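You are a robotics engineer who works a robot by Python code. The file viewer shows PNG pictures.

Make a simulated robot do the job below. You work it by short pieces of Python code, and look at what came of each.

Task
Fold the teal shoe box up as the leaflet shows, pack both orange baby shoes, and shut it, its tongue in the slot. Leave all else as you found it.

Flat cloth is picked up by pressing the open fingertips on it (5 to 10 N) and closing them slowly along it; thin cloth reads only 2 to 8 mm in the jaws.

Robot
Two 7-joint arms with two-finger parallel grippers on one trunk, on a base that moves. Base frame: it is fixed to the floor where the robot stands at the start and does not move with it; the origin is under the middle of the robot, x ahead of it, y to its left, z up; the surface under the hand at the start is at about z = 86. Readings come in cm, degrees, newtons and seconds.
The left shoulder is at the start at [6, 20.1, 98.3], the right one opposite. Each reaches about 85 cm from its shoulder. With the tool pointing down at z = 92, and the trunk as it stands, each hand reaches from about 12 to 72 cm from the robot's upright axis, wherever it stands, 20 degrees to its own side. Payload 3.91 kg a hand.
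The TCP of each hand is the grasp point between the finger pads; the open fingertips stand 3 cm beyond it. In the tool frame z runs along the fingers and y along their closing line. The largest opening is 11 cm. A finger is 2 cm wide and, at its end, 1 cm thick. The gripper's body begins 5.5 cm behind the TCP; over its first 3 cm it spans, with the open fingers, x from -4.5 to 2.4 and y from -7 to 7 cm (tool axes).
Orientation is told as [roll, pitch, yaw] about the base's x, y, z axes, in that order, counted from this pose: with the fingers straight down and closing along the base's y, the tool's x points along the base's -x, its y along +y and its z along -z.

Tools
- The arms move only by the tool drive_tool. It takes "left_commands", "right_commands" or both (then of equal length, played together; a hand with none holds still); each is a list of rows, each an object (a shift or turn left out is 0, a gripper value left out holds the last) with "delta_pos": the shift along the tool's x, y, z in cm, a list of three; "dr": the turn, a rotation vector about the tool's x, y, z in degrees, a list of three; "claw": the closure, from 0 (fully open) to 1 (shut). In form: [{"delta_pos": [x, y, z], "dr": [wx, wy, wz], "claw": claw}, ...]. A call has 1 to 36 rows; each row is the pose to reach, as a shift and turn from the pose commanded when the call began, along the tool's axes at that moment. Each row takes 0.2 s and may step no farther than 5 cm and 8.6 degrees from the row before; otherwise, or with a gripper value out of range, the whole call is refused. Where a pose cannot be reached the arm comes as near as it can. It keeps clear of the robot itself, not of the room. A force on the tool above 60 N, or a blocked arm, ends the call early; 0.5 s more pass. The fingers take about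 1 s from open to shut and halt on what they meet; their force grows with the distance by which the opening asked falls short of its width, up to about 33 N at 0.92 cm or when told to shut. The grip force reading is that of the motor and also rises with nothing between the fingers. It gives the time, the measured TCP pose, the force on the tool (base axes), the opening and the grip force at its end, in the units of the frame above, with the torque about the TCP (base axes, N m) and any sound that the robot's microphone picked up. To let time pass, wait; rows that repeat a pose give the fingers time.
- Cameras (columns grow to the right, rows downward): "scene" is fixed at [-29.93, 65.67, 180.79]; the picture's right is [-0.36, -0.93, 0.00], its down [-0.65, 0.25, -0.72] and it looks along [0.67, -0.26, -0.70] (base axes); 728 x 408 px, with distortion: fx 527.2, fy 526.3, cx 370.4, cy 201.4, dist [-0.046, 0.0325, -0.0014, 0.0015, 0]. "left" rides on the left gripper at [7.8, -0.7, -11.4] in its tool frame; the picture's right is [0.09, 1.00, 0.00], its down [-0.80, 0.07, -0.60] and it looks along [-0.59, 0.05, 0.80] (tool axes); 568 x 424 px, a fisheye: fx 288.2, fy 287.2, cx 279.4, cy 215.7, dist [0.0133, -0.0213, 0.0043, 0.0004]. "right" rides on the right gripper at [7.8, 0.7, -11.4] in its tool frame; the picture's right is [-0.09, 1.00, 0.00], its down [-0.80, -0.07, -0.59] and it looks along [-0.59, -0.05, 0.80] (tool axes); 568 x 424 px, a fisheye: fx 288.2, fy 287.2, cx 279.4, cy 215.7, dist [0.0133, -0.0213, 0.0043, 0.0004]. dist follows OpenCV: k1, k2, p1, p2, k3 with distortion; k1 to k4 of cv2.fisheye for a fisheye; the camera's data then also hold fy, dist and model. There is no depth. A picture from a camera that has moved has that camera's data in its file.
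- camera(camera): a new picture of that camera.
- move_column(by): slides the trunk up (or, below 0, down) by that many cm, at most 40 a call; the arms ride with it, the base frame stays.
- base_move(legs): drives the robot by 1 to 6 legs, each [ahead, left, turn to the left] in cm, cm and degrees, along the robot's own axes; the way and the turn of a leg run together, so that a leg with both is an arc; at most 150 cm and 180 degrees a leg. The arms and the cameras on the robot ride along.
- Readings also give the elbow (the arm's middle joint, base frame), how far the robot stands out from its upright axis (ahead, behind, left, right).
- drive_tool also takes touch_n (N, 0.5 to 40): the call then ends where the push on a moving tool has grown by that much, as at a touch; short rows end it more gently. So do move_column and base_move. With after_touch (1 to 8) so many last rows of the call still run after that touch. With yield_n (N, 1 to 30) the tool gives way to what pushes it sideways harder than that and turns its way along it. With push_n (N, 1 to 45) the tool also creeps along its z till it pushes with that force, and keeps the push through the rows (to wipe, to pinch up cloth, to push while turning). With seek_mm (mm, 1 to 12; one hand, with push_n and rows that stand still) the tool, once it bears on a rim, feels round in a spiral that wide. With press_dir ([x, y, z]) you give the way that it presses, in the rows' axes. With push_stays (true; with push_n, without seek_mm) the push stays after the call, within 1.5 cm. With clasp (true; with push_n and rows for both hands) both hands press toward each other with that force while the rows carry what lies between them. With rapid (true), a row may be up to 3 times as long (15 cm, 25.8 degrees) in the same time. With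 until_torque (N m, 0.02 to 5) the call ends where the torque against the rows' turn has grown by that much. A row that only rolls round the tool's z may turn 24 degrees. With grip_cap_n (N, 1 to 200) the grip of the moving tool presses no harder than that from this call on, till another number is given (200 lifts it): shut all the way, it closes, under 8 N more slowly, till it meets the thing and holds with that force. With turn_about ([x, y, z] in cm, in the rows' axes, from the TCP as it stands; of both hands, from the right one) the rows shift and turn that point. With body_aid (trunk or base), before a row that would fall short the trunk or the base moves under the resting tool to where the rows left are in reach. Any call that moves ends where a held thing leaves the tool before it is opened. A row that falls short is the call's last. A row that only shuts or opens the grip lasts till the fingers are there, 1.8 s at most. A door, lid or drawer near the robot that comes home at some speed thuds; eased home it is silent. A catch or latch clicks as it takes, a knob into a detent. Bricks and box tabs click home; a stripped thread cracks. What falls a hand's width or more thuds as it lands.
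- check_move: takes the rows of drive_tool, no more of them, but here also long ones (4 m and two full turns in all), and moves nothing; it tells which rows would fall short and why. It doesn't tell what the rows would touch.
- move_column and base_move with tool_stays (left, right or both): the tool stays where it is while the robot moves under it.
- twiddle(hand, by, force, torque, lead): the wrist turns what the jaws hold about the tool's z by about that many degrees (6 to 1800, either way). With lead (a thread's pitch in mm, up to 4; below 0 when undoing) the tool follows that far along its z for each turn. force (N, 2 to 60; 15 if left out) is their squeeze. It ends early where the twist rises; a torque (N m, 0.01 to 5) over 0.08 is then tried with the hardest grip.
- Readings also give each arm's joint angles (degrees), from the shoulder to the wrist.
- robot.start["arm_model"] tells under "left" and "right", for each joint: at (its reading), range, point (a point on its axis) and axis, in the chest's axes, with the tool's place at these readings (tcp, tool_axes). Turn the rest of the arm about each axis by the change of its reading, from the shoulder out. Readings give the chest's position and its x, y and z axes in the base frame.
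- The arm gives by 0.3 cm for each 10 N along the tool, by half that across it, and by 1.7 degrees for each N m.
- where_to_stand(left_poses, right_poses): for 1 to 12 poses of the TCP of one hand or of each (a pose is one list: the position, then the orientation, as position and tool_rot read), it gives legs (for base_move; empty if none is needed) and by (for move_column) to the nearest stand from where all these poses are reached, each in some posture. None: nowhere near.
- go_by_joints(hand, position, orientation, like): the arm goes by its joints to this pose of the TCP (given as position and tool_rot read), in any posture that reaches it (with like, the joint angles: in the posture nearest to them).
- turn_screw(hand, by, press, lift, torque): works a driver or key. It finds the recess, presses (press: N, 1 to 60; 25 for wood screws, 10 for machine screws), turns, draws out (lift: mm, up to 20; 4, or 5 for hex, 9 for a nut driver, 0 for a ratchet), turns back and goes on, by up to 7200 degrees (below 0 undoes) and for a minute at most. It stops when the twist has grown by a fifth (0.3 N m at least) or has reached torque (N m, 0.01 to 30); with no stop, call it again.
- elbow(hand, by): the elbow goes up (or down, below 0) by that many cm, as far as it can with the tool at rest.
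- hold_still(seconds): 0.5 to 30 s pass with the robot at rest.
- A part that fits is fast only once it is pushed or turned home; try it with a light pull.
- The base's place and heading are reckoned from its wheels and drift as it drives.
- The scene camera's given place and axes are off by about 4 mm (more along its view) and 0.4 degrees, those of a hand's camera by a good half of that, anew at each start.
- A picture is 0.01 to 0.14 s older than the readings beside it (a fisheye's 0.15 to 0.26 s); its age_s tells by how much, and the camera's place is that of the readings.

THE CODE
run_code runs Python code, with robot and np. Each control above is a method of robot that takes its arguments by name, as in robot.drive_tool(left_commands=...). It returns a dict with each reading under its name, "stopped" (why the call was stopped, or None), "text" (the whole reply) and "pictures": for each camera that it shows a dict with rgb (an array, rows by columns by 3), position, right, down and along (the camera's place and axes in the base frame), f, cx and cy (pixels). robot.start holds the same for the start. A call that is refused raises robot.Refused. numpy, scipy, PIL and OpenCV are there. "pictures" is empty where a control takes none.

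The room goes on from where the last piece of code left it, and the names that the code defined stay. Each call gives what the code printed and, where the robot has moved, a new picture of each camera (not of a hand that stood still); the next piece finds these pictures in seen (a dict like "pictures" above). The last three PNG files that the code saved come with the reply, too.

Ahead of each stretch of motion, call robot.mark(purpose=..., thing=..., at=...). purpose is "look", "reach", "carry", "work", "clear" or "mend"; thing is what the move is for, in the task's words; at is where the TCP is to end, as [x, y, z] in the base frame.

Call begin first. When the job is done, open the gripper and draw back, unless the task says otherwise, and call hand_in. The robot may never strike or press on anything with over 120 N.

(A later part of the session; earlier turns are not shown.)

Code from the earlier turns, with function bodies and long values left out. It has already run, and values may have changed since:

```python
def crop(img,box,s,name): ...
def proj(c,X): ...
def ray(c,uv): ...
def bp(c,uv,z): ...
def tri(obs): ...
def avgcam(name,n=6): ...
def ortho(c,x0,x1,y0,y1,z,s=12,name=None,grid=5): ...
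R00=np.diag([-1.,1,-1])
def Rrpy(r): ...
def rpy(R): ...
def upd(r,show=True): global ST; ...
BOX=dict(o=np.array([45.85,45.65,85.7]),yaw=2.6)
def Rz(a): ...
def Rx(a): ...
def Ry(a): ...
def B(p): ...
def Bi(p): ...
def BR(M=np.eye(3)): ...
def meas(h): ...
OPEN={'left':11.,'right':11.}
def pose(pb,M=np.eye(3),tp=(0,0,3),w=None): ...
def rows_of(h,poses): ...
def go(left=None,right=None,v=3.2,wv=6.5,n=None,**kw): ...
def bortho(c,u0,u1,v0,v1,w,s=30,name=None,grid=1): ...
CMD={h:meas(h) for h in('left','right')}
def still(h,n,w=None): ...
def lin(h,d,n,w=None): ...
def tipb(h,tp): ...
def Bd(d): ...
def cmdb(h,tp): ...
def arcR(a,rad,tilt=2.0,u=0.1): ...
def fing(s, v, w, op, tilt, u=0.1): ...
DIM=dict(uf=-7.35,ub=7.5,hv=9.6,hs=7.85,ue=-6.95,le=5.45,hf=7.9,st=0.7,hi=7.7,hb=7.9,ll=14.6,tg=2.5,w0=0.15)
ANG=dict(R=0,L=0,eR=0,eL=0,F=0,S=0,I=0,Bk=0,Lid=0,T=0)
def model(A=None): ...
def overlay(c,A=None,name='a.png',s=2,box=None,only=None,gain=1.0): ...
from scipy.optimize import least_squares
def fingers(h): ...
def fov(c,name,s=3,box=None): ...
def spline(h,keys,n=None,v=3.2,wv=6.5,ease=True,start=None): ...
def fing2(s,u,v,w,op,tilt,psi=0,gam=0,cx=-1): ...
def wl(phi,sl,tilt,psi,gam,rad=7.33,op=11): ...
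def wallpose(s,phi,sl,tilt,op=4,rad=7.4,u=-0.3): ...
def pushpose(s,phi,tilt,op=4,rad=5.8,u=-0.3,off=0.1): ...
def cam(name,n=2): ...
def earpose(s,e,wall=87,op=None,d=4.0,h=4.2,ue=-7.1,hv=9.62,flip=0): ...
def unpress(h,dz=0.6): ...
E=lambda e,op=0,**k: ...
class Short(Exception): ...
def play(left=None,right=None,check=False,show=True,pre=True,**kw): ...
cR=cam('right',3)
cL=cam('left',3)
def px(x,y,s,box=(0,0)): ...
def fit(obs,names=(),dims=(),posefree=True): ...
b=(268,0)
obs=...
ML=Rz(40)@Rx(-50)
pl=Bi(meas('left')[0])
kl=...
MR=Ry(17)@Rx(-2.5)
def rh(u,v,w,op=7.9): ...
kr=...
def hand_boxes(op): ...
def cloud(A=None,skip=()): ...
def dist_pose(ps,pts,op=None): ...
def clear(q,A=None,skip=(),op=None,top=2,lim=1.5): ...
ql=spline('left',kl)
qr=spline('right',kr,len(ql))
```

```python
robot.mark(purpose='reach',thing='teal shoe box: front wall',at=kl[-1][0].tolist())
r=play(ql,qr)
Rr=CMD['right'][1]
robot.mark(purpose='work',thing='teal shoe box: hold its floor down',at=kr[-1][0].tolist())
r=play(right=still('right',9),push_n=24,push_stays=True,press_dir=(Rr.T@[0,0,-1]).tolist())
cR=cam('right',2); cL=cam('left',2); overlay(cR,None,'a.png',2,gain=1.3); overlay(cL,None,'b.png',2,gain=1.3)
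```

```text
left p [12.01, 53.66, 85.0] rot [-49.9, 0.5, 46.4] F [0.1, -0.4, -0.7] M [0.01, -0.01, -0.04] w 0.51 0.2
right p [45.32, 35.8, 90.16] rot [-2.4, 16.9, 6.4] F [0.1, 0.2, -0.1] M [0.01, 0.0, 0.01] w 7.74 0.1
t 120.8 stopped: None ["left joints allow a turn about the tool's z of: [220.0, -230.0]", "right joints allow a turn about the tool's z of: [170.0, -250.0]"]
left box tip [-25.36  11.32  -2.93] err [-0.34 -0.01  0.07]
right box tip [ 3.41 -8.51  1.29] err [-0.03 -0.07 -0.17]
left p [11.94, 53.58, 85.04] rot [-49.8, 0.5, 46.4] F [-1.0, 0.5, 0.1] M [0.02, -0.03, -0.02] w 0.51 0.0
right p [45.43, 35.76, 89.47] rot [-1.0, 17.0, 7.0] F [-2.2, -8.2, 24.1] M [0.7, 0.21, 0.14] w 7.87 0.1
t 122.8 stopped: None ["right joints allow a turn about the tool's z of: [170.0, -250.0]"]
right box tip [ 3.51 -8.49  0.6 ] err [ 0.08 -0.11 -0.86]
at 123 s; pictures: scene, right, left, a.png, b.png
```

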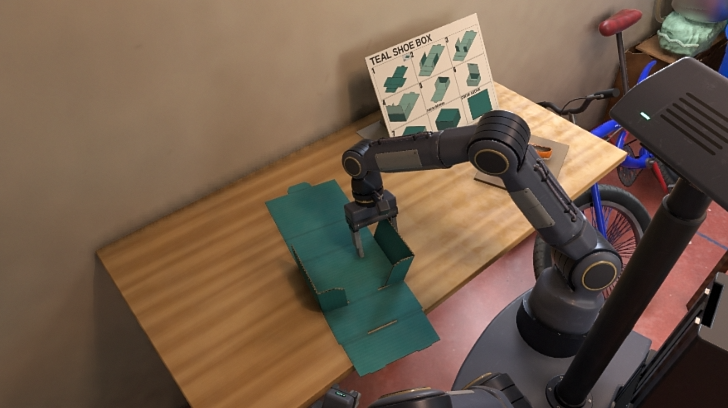

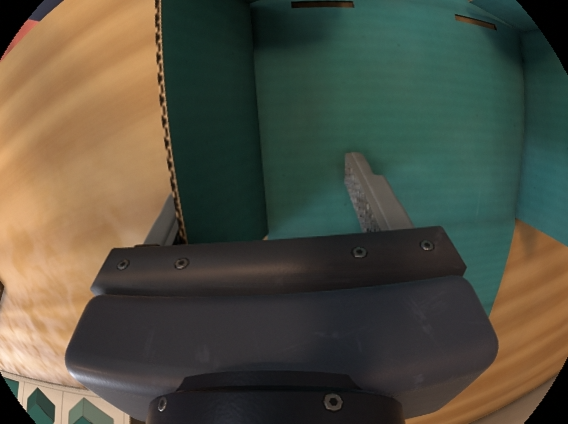

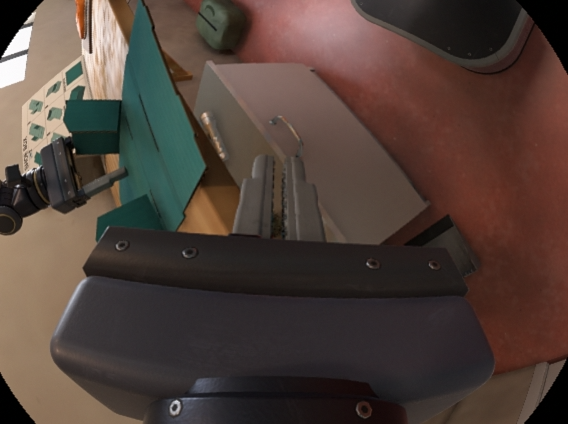

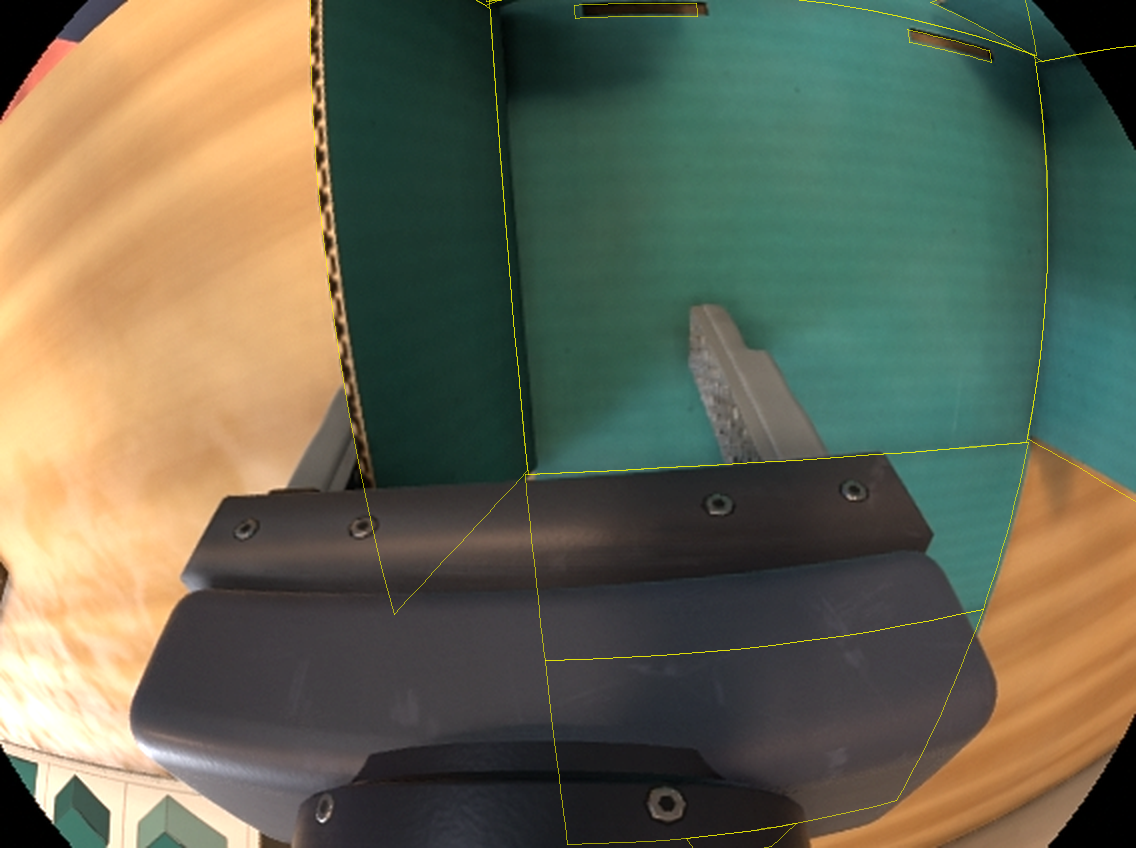

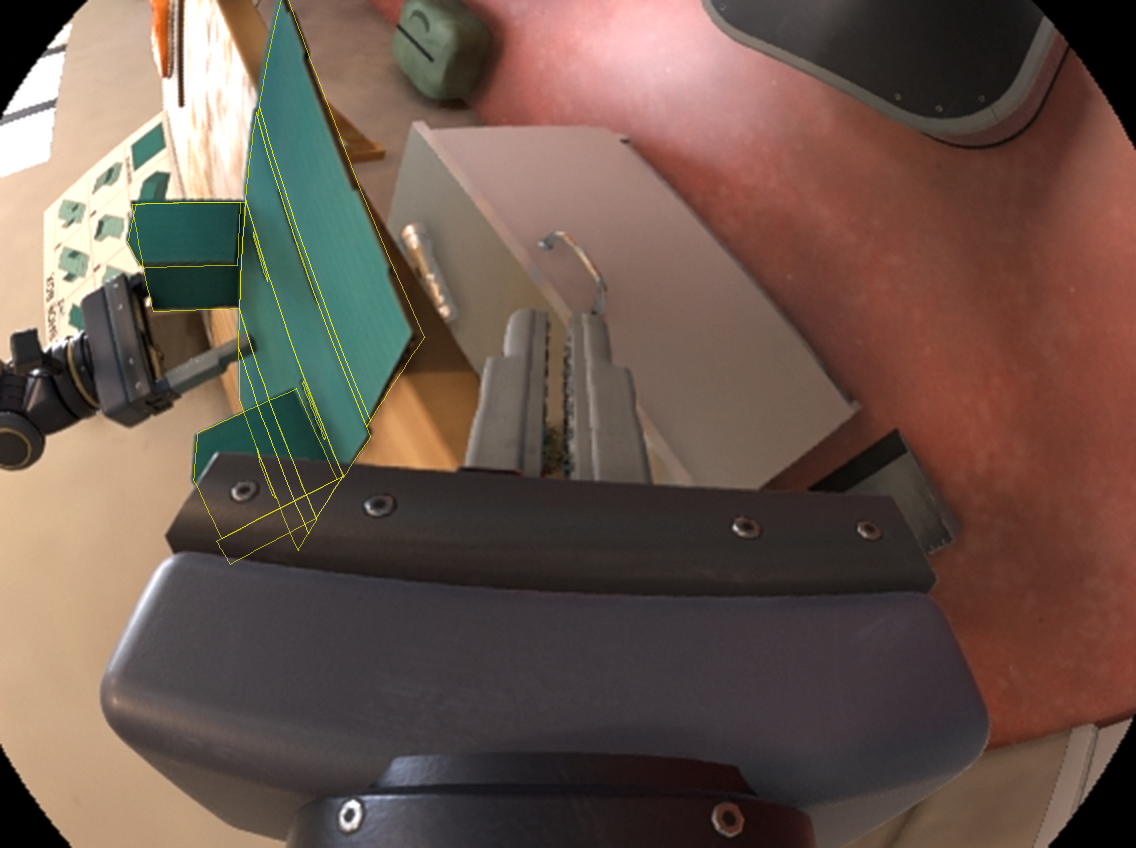

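```python
DIM.update(hi=7.45)
CMD['left']=meas('left')
def lb(p,M,op): return pose(p,M,tp=(0,-op/2,3),w=op)
def pol(rad,a,v): return (-7.3-rad*np.cos(np.radians(a)),v,0.14+rad*np.sin(np.radians(a)))
def MM(yaw,tilt,psi): return Rz(yaw)@Rx(-tilt)@Rz(-psi)
k=[lb((-22.3,6.5,-2.9),ML,0.5),lb((-22.2,6.3,-0.5),ML,0.5),lb((-21.6,6.0,2.0),ML,0.5),lb(pol(13.7,22,5.8),MM(32,52,0),1.5),lb(pol(13.2,40,6.0),MM(20,55,0),4),lb(pol(13,60,6.5),MM(8,56,4),7),lb(pol(13,75,7),MM(0,56,10),8.3),lb(pol(13,86,7),MM(0,56,15),8.3)]
ql=spline('left',k,v=1.6,wv=6); print(len(ql))
others=cloud(None,skip=('F','S','I'))
for i,ps in enumerate(ql):
    ph=0
    for a in range(94,-1,-2):
        pts=cloud({'F':a},skip=[x for x in list(model())+['table'] if x not in('F','I')])
        d=dist_pose(ps,pts)
        if d[0][0]<0.15: ph=a;break
    print(i,ph,d[0],dist_pose(ps,others)[0],Bi(ps[0]+ps[1]@[0,ps[2]/2,3]))
play(left=ql,check=True);
```

```text
24
0 0 (2.41, 'f-', 'I') (2.88, 'f-', 'table') [-25.    10.57  -3.15]
1 0 (1.08, 'f-u', 'I') (2.23, 'f-', 'table') [-23.95   8.97  -3.23]
2 0 (-0.26, 'f-u', 'I') (1.74, 'f-', 'table') [-23.14   7.74  -3.27]
3 4 (0.03, 'f-u', 'I') (1.44, 'f-', 'table') [-22.64   6.96  -3.28]
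4 6 (0.12, 'f-u', 'I') (1.35, 'f-', 'table') [-22.48   6.68  -3.07]
5 10 (-0.06, 'f-u', 'I') (1.34, 'f-', 'table') [-22.44   6.59  -1.47]
6 14 (-0.14, 'f-u', 'I') (1.52, 'f-', 'table') [-22.29   6.44  -0.04]
7 20 (0.05, 'f-u', 'I') (1.69, 'f+', 'table') [-21.92   6.27   1.28]
8 24 (-0.12, 'f-u', 'I') (2.07, 'f+', 'table') [-21.46   6.26   2.49]
9 30 (-0.16, 'f-u', 'I') (2.8, 'f+', 'table') [-20.91   6.42   3.53]
10 36 (-0.04, 'f-u', 'I') (3.54, 'f+', 'table') [-20.27   6.69   4.33]
11 42 (-0.1, 'f-u', 'I') (4.08, 'f+', 'table') [-19.51   7.22   4.89]
12 48 (-0.05, 'f-u', 'I') (4.44, 'f+', 'table') [-18.62   7.88   5.25]
13 54 (0.04, 'f-u', 'I') (4.61, 'f+', 'table') [-17.62   8.51   5.44]
14 58 (-0.16, 'f-u', 'I') (4.69, 'f+', 'table') [-16.5    9.19   5.52]
15 64 (0.06, 'f-u', 'I') (4.69, 'f+', 'table') [-15.26   9.85   5.55]
16 68 (-0.05, 'f-u', 'I') (4.73, 'f+', 'table') [-13.95  10.4    5.6 ]
17 72 (-0.06, 'f-u', 'I') (4.64, 'f+', 'eL') [-12.58  10.88   5.67]
18 76 (-0.03, 'f-u', 'I') (3.34, 'f+', 'L') [-11.14  11.3    5.72]
19 80 (0.03, 'f-u', 'I') (2.1, 'f+', 'L') [-9.65 11.55  5.85]
20 84 (-0.02, 'f-u', 'I') (1.28, 'f+', 'L') [-8.14 11.58  6.11]
21 88 (0.05, 'f-u', 'I') (1.2, 'f+', 'L') [-6.92 11.55  6.32]
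22 90 (0.02, 'f-u', 'I') (1.13, 'f+', 'L') [-6.24 11.5   6.43]
23 90 (-0.09, 'f-u', 'I') (1.11, 'f+', 'L') [-6.06 11.48  6.46]
every row is in reach
at 123 s; pictures: scene
```

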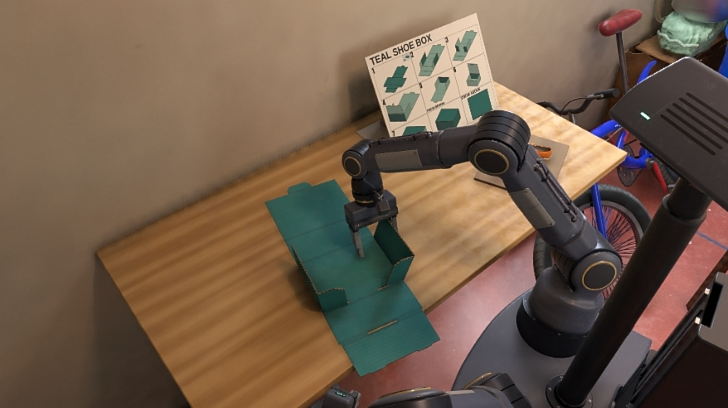

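```python
k=[lb((-23.6,8.6,-3.8),ML,0.5),lb((-22.3,6.5,-3.7),ML,0.5)]+k[1:]
ql=spline('left',k,v=1.6,wv=6); print(len(ql))
robot.mark(purpose='work',thing='teal shoe box: fold the front wall up',at=k[-1][0].tolist())
r=play(left=ql[:13])
```

```text
25
left p [19.23, 50.27, 93.87] rot [-53.5, 0.2, 32.5] F [-0.8, 0.1, -0.4] M [0.03, -0.03, 0.0] w 2.7 0.1
right p [45.45, 35.8, 89.46] rot [-0.9, 16.9, 6.9] F [-1.2, -6.1, 22.7] M [0.73, 0.14, 0.09] w 7.92 0.1
t 125.9 stopped: None ["left joints allow a turn about the tool's z of: [230.0, -210.0]"]
left box tip [-18.97   6.75   6.09] err [0.05 0.17 0.05]
at 126 s; pictures: scene, left
```

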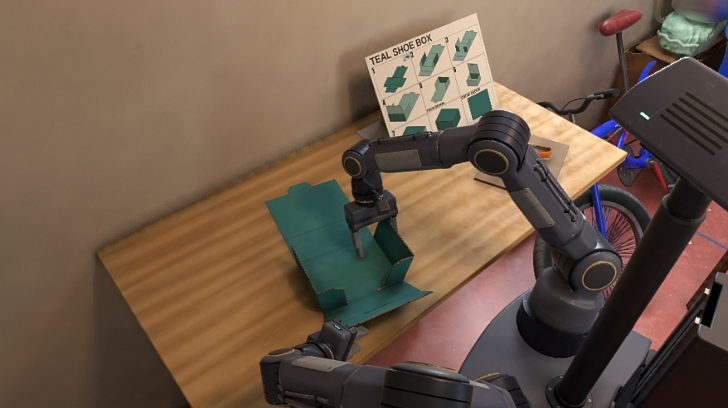

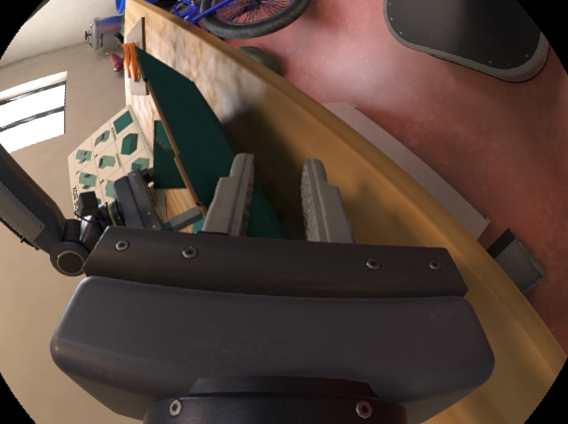

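```python
cS=cam('scene',4); crop(cS['rgb'],(270,200,450,380),6,'a.png'); overlay(cS,{'F':28,'S':12,'I':8},'b.png',6,(270,200,450,380)); overlay(cam('left'),{'F':28,'S':12,'I':8},'c.png',3,(50,0,400,260),gain=1.4)
```

```text
at 126 s; pictures: a.png, b.png, c.png
```

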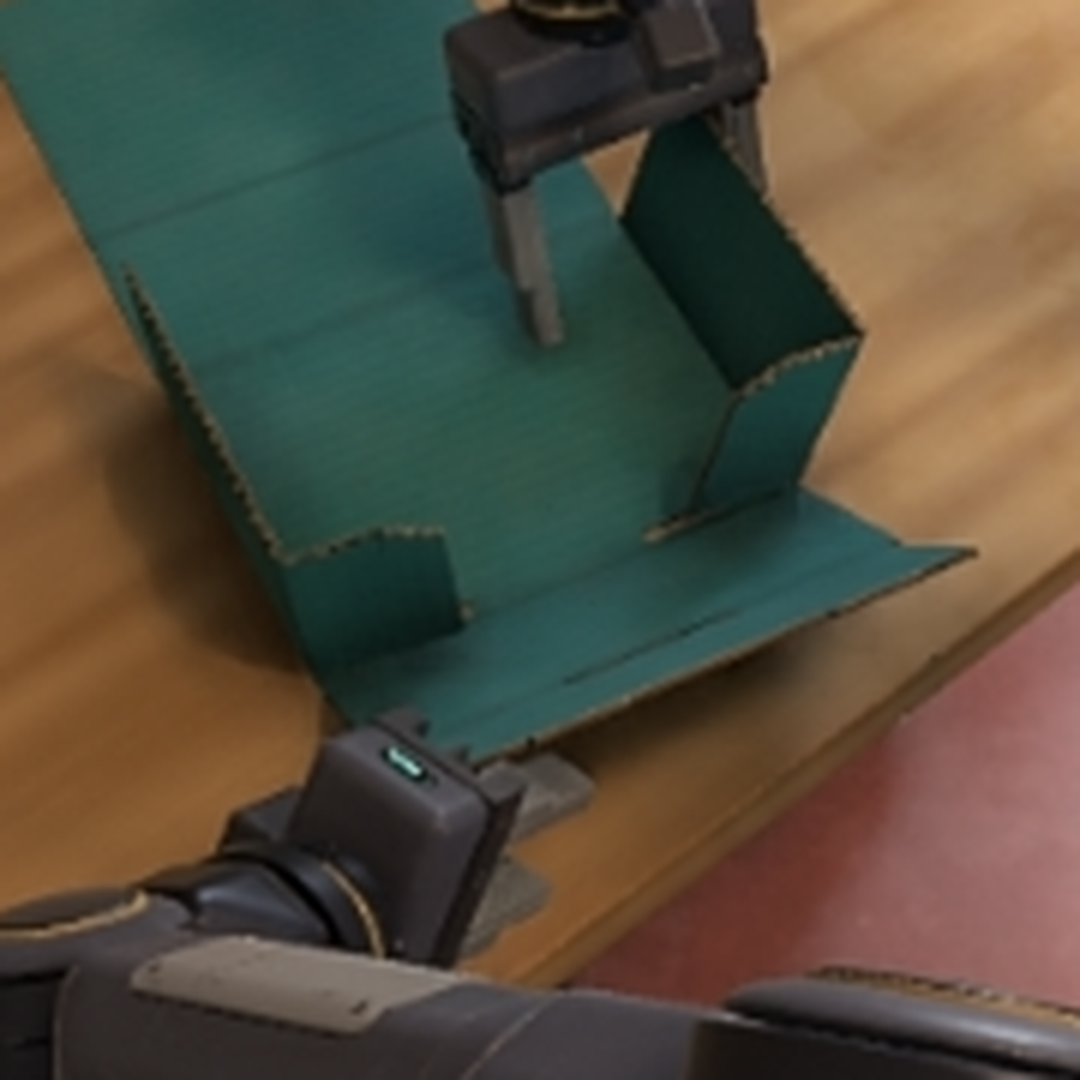

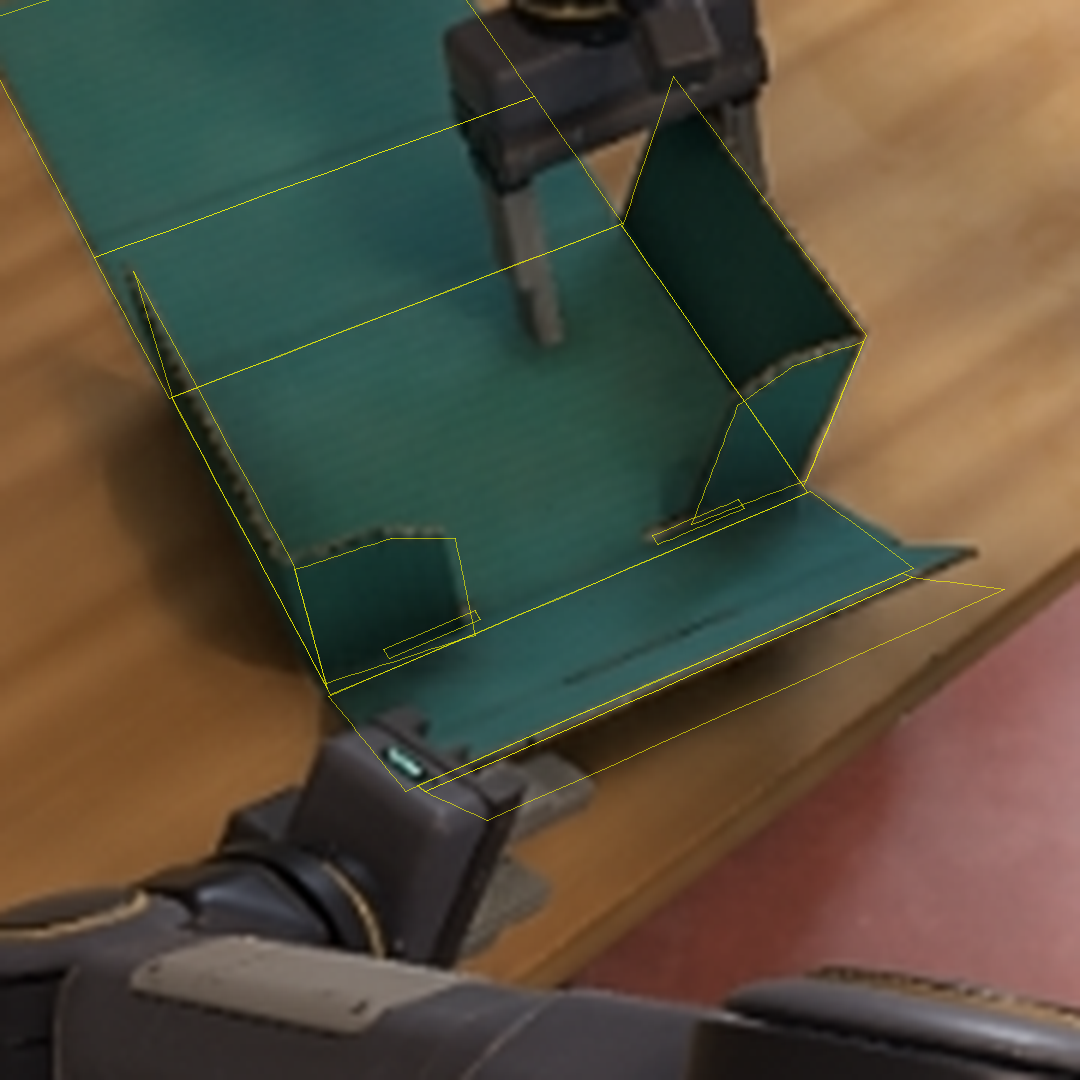

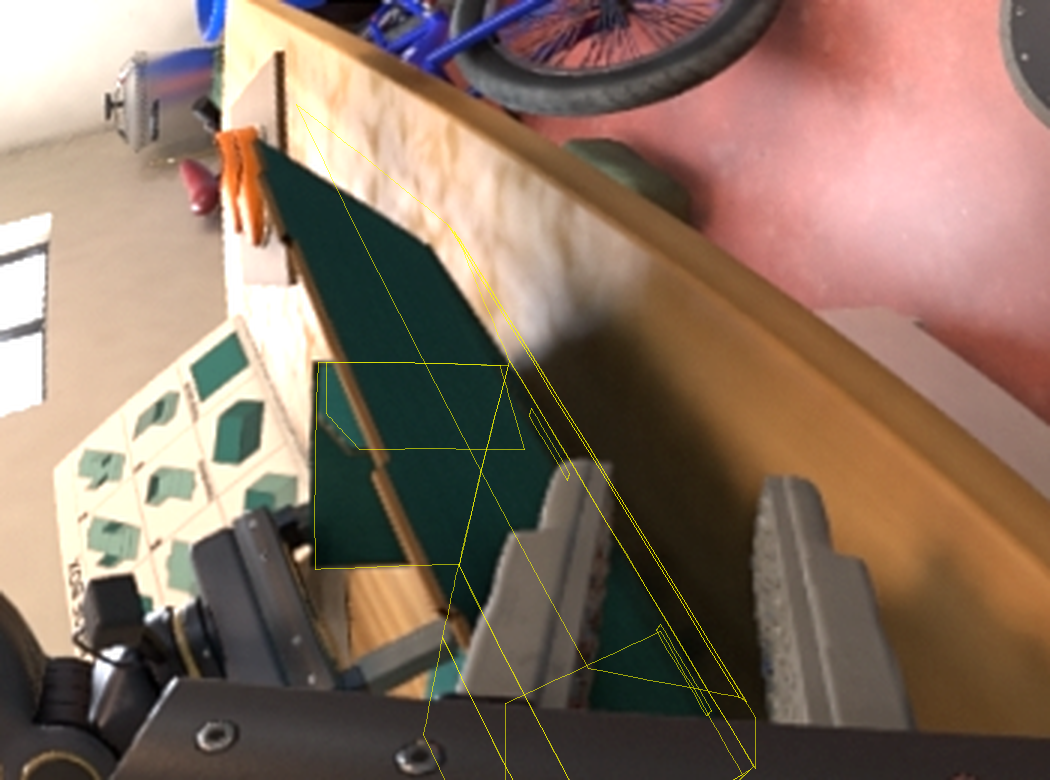

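```python
r=play(left=ql[13:]+[ql[-1]])
A={'F':82,'S':12,'I':8,'eL':88,'eR':88}
cS=cam('scene',4); overlay(cS,A,'b.png',6,(270,200,450,380)); overlay(cam('left'),A,'c.png',2,gain=1.4); overlay(cam('right'),A,'a.png',2,gain=1.4)
```

```text
left p [31.79, 54.52, 97.45] rot [-54.9, -12.2, -1.9] F [-0.4, -0.1, 0.0] M [0.01, -0.03, -0.07] w 8.36 0.7
right p [45.41, 35.81, 89.52] rot [-0.9, 17.0, 7.0] F [-1.1, -7.7, 23.9] M [0.78, 0.2, 0.09] w 7.91 0.0
t 129.2 stopped: None ["left joints allow a turn about the tool's z of: [180.0, -230.0]"]
left box tip [-7.06  9.25  9.76] err [ 0.07  0.01 -0.01]
at 129 s; pictures: scene, left, b.png, c.png, a.png
```

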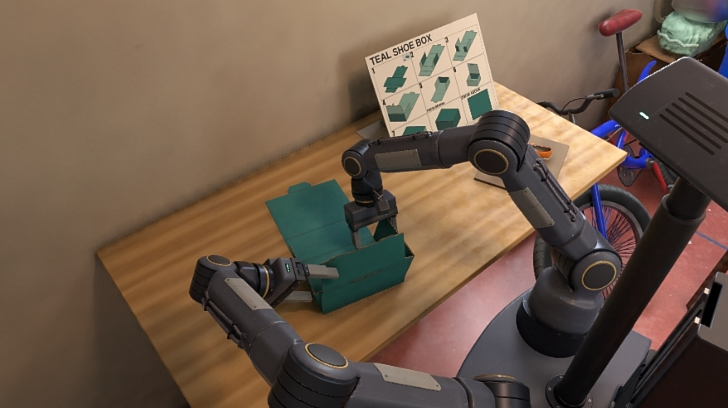

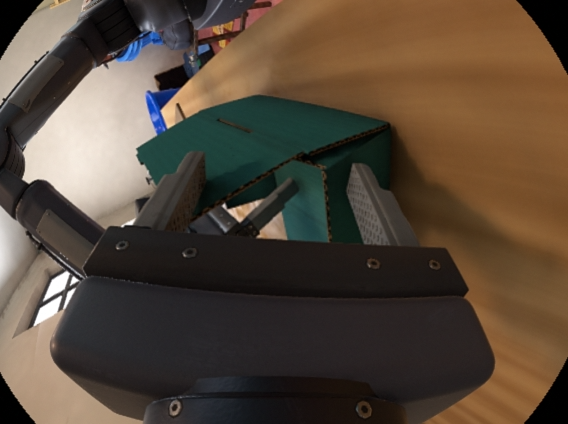

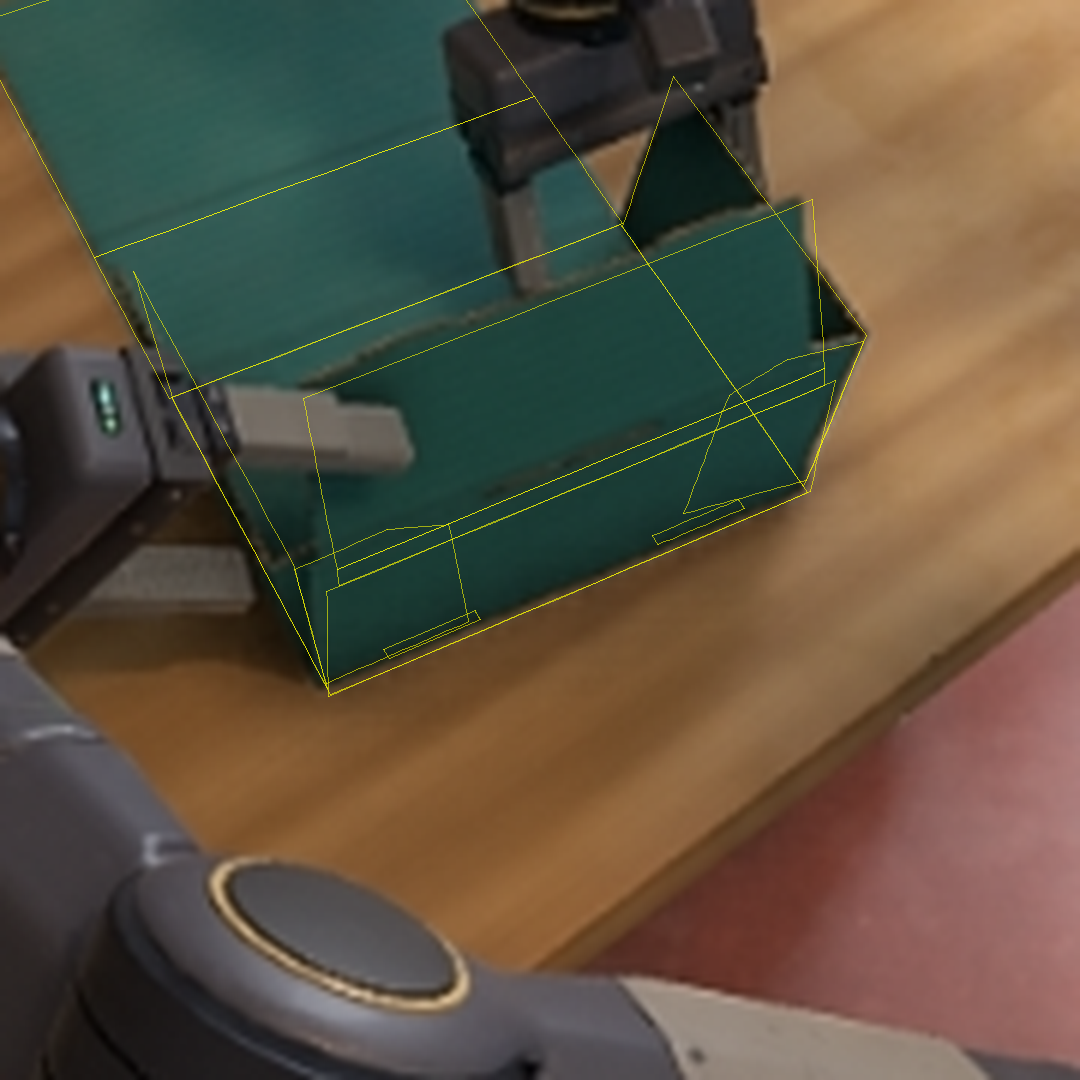

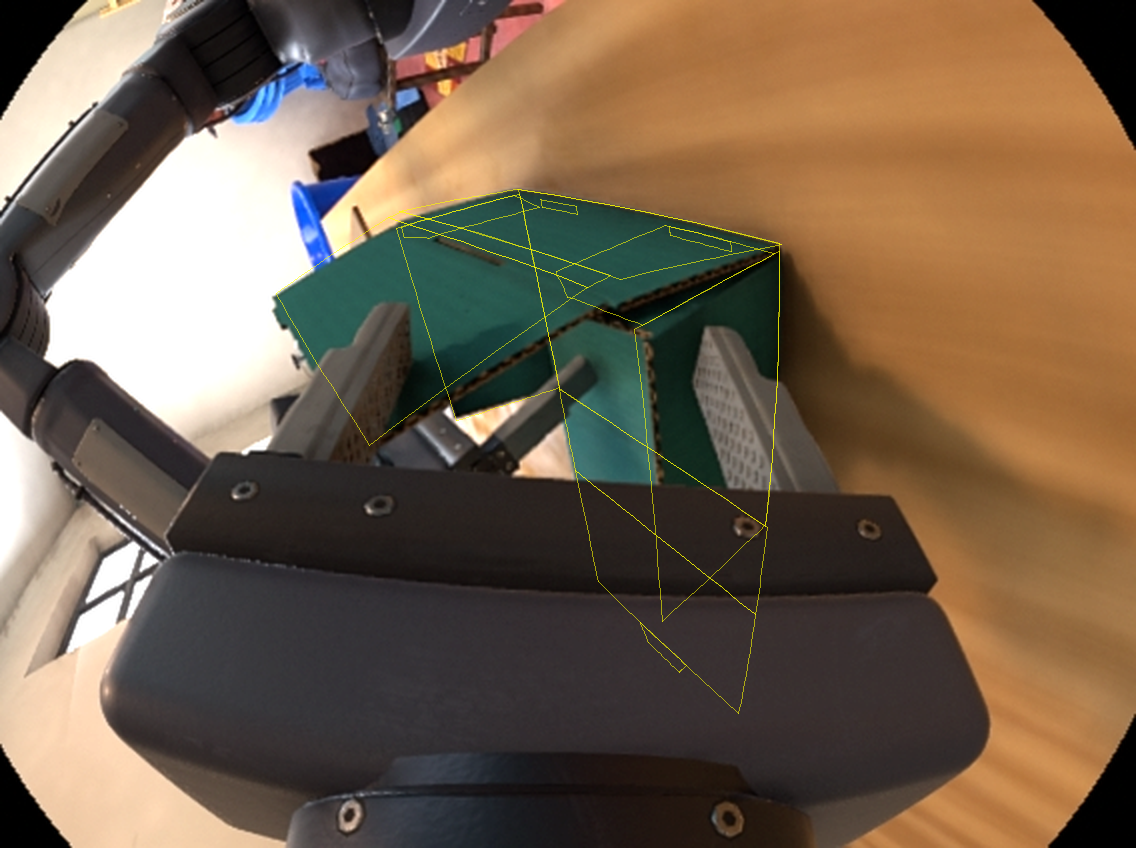

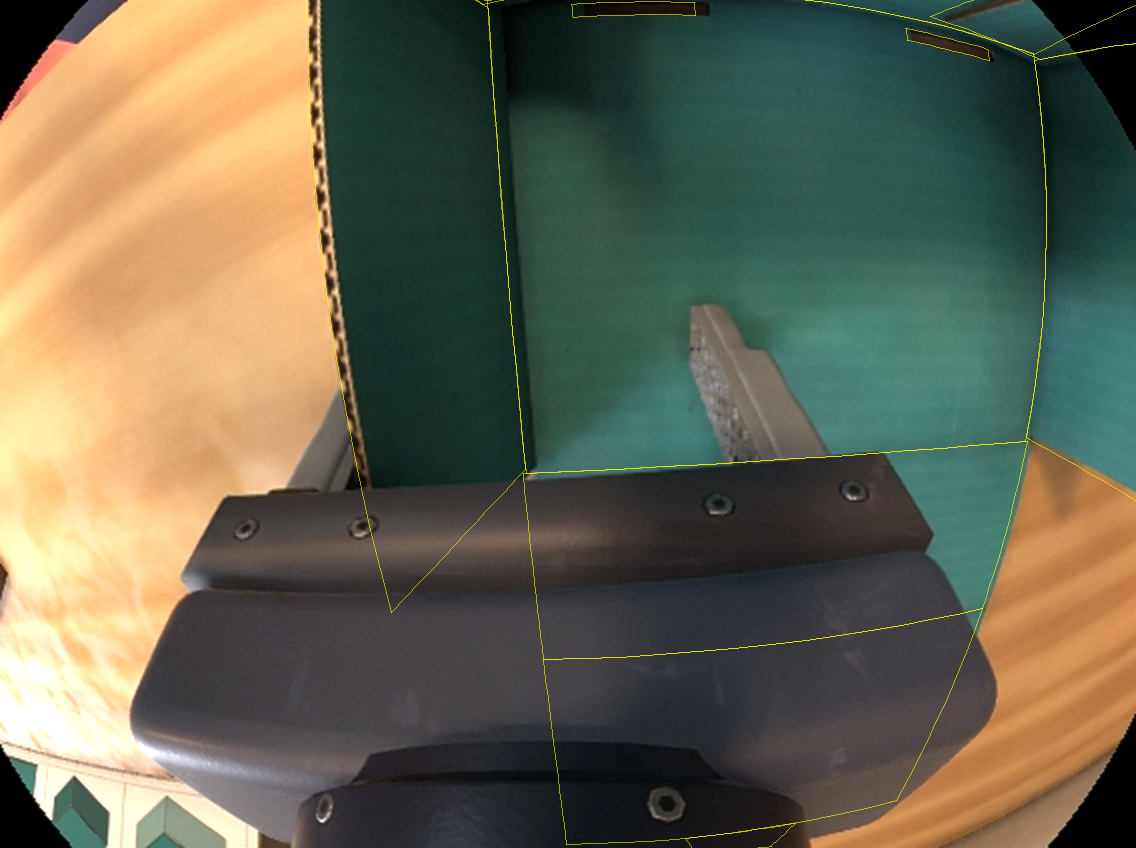

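```python
robot.mark(purpose='work',thing='teal shoe box: press the side walls upright',at=(meas('right')[0]+Bd((0,1.1,0))).tolist())
CMD['right']=meas('right'); p,Rr=CMD['right']
q=[(p+Bd((0,1.1*f,0)),Rr,7.9-2.6*f) for f in(0.2,0.4,0.6,0.8,1,1,1)]
r=play(right=q,push_n=24,push_stays=True,press_dir=(Rr.T@[0,0,-1]).tolist(),grip_cap_n=200)
k=[lb((-7.7,5.6,13.1),MM(0,56,15),8.3)]
r=go(left=k,v=0.6)
A={'F':88,'S':14,'I':8,'eL':88,'eR':88,'L':90,'R':90}
cS=cam('scene',4); overlay(cS,A,'b.png',6,(270,200,450,380)); overlay(cam('left'),A,'c.png',3.5,(120,70,430,260),gain=1.6); overlay(cam('right'),A,'a.png',2,gain=1.4)
```

```text
left p [31.79, 54.53, 97.43] rot [-55.1, -12.3, -2.0] F [-1.7, 0.7, 0.2] M [0.0, 0.02, -0.04] w 8.36 0.1
right p [45.23, 36.91, 89.4] rot [-0.9, 16.7, 7.0] F [-2.3, -2.5, 24.5] M [0.67, 0.14, 0.07] w 5.31 0.1
t 130.9 stopped: None ["right joints allow a turn about the tool's z of: [160.0, -250.0]"]
right box tip [ 3.46 -7.32  0.53] err [-0.06  0.01 -0.12]
left p [32.44, 53.16, 97.51] rot [-55.2, -12.2, -2.1] F [-1.7, 1.1, -0.1] M [0.04, -0.03, -0.08] w 8.36 0.0
right p [45.24, 36.92, 89.4] rot [-0.9, 16.8, 6.9] F [-2.9, -3.2, 23.7] M [0.62, 0.14, 0.05] w 5.32 0.1
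t 132.2 stopped: None ["left joints allow a turn about the tool's z of: [190.0, -230.0]"]
left box tip [-6.58  7.82  9.84] err [ 0.06 -0.01  0.06]
at 132 s; pictures: scene, right, left, b.png, c.png, a.png
```

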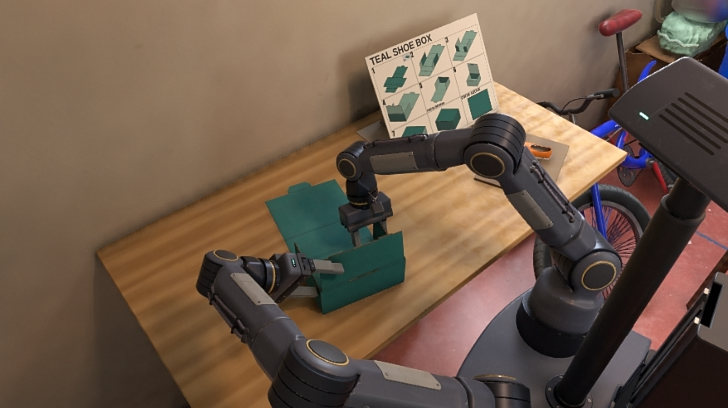

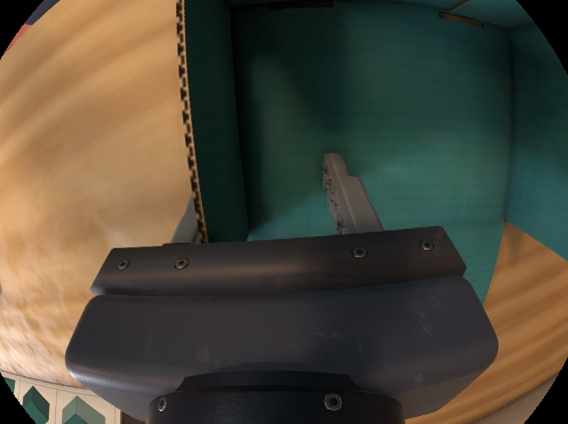

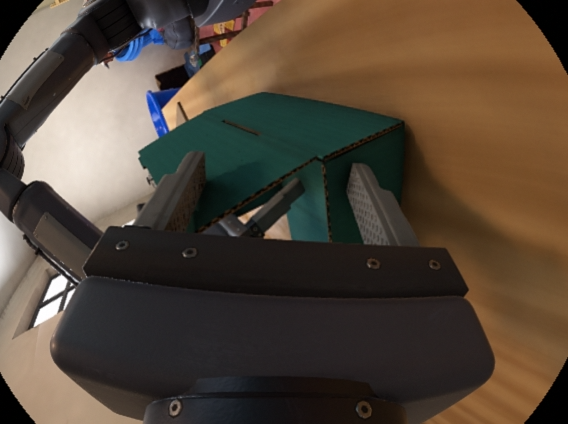

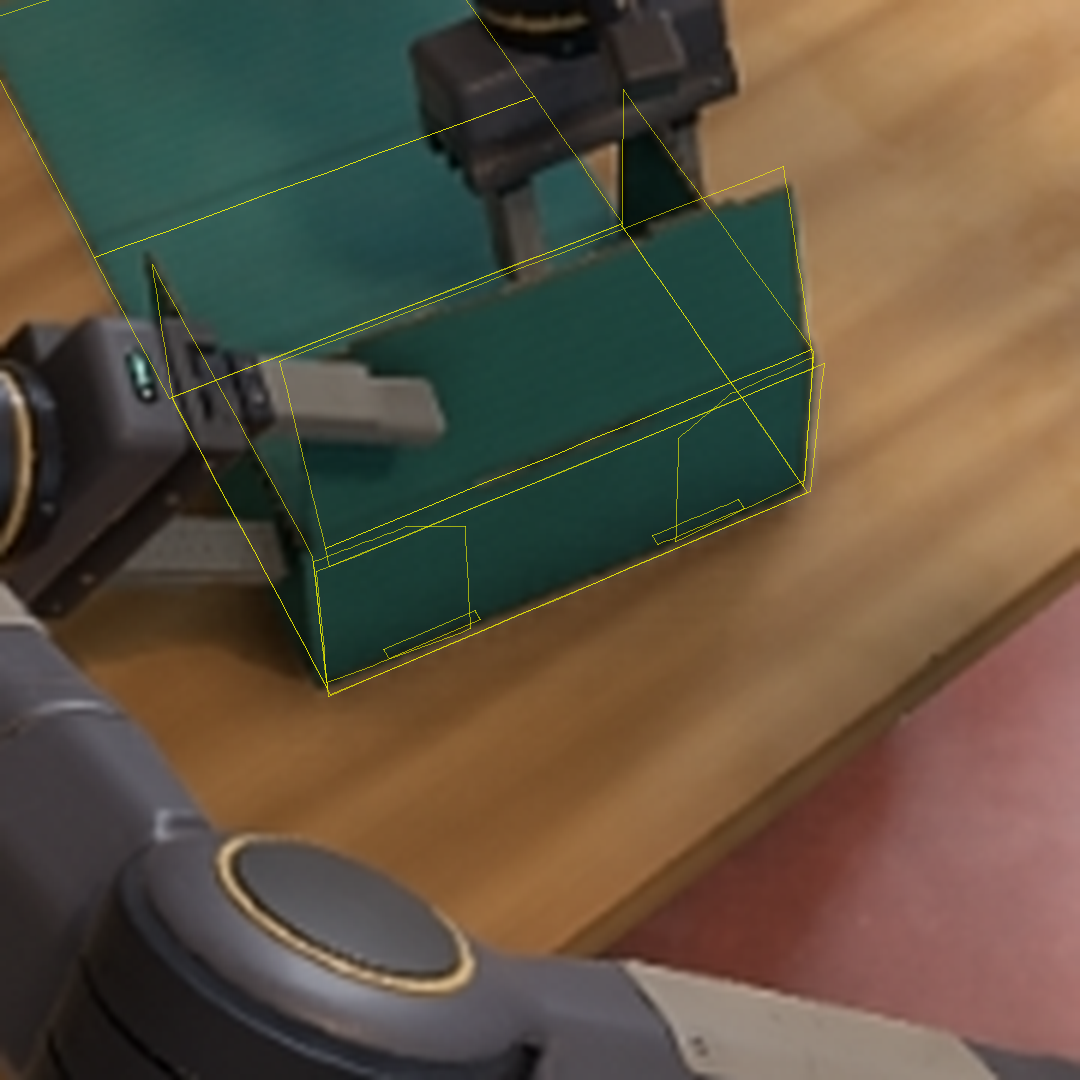

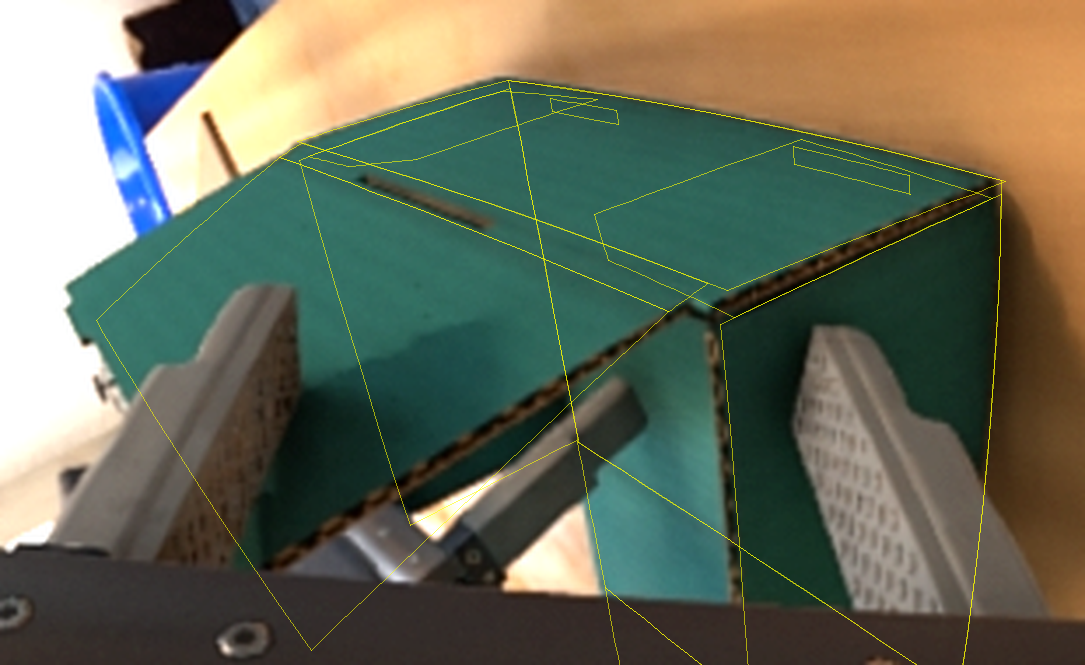

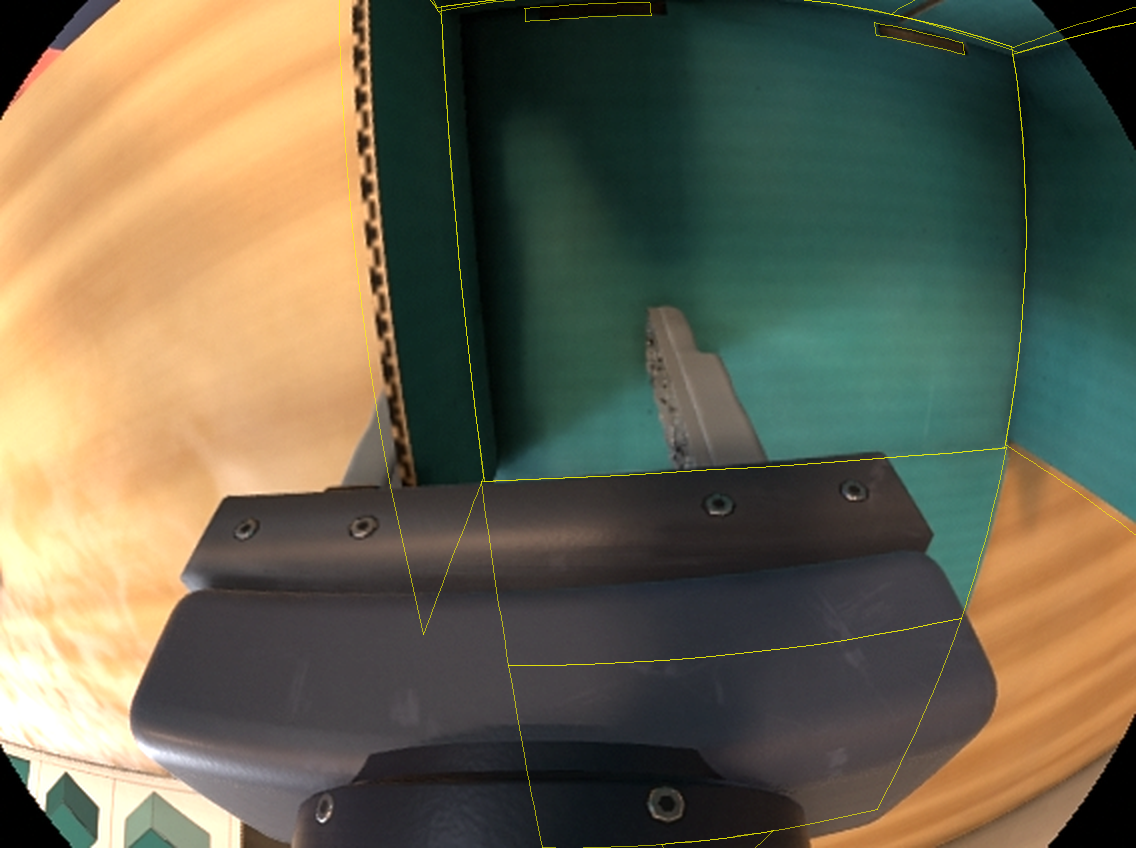

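```python
def inner_pt(al,r=4.8,S=None):
    a=np.radians(al); h=a/2 if S is None else np.radians(S)
    return -7.3+0.85*np.sin(h)+r*np.sin(a)+0.14*np.cos(a), 7.95+0.85*np.cos(h)+r*np.cos(a)+0.14*np.sin(a)
def roll(al,tilt,psi,vA=10.3,op=8.3,r=4.8):
    u,w=inner_pt(al,r); M=MM(0,tilt,psi); d=M@R00@np.array([0,op,0])
    return pose((u-0.28*np.cos(np.radians(al)),vA-d[1],w),M,tp=(-1,-op/2,3),w=op)
print(cmdb('left',(-1,-4.15,3)),cmdb('left',(-1,4.15,3)),cmdb('left',(1,4.15,3)))
als=[14,21,29,38,47,56,65,74,82,88,90]
q=[roll(a,np.interp(a,[10,40,100],[56,54,36]),np.interp(a,[10,90],[15,3]),np.interp(a,[10,60,90],[10.0,10.1,10.25])) for a in als]
for x in q: print(Bi(x[0]+x[1]@[-1,-4.15,3]),Bi(x[0]+x[1]@[-1,4.15,3]))
play(left=q,check=True);
```

```text
[-6.73  5.46 13.31] [-4.59  9.94  6.67] [-6.52 10.23  6.24]
[-6.17  5.48 13.48] [-4.11 10.01  6.84]
[-5.56  5.42 13.32] [-3.64 10.02  6.68]
[-4.88  5.35 13.04] [-3.14 10.04  6.41]
[-4.18  5.28 12.62] [-2.62 10.06  6.02]
[-3.55  5.02 12.11] [-2.18 10.07  5.66]
[-3.    4.72 11.5 ] [-1.83 10.09  5.28]
[-2.55  4.45 10.82] [-1.58 10.12  4.84]
[-2.21  4.21 10.09] [-1.43 10.17  4.37]
[-2.01  4.    9.4 ] [-1.4  10.21  3.92]
[-1.92  3.86  8.87] [-1.44 10.24  3.59]
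[-1.9   3.81  8.69] [-1.46 10.25  3.47]
every row is in reach
at 132 s; pictures: scene
```

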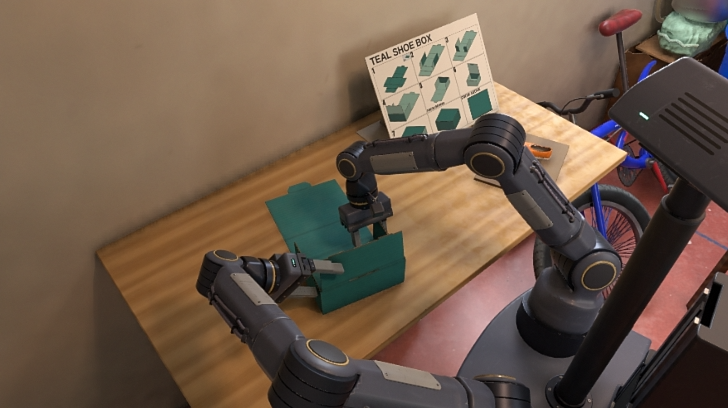

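```python
robot.mark(purpose='work',thing='teal shoe box: roll the front wall over the ears',at=q[-1][0].tolist())
r=play(left=q,touch_n=14)
ANG.update(F=90,S=50,I=40,eL=88,eR=88,L=89,R=90)
cS=cam('scene',4); crop(cS['rgb'],(270,180,450,340),6,'b.png'); overlay(cam('left'),None,'c.png',3,(100,30,470,260),gain=1.6); overlay(cam('right'),None,'a.png',2,gain=1.6)
```

```text
left p [36.65, 52.31, 94.51] rot [-39.3, -2.0, 4.2] F [0.1, 0.9, 2.5] M [-0.11, -0.05, 0.02] w 8.39 0.3
right p [45.25, 36.92, 89.4] rot [-0.9, 16.9, 6.9] F [-3.1, -2.7, 23.2] M [0.63, 0.16, 0.05] w 5.32 0.2
t 135.2 stopped: None ["left joints allow a turn about the tool's z of: [190.0, -210.0]"]
left box tip [-2.48  7.09  6.19] err [0.19 0.06 0.13]
at 135 s; pictures: scene, left, b.png, c.png, a.png
```

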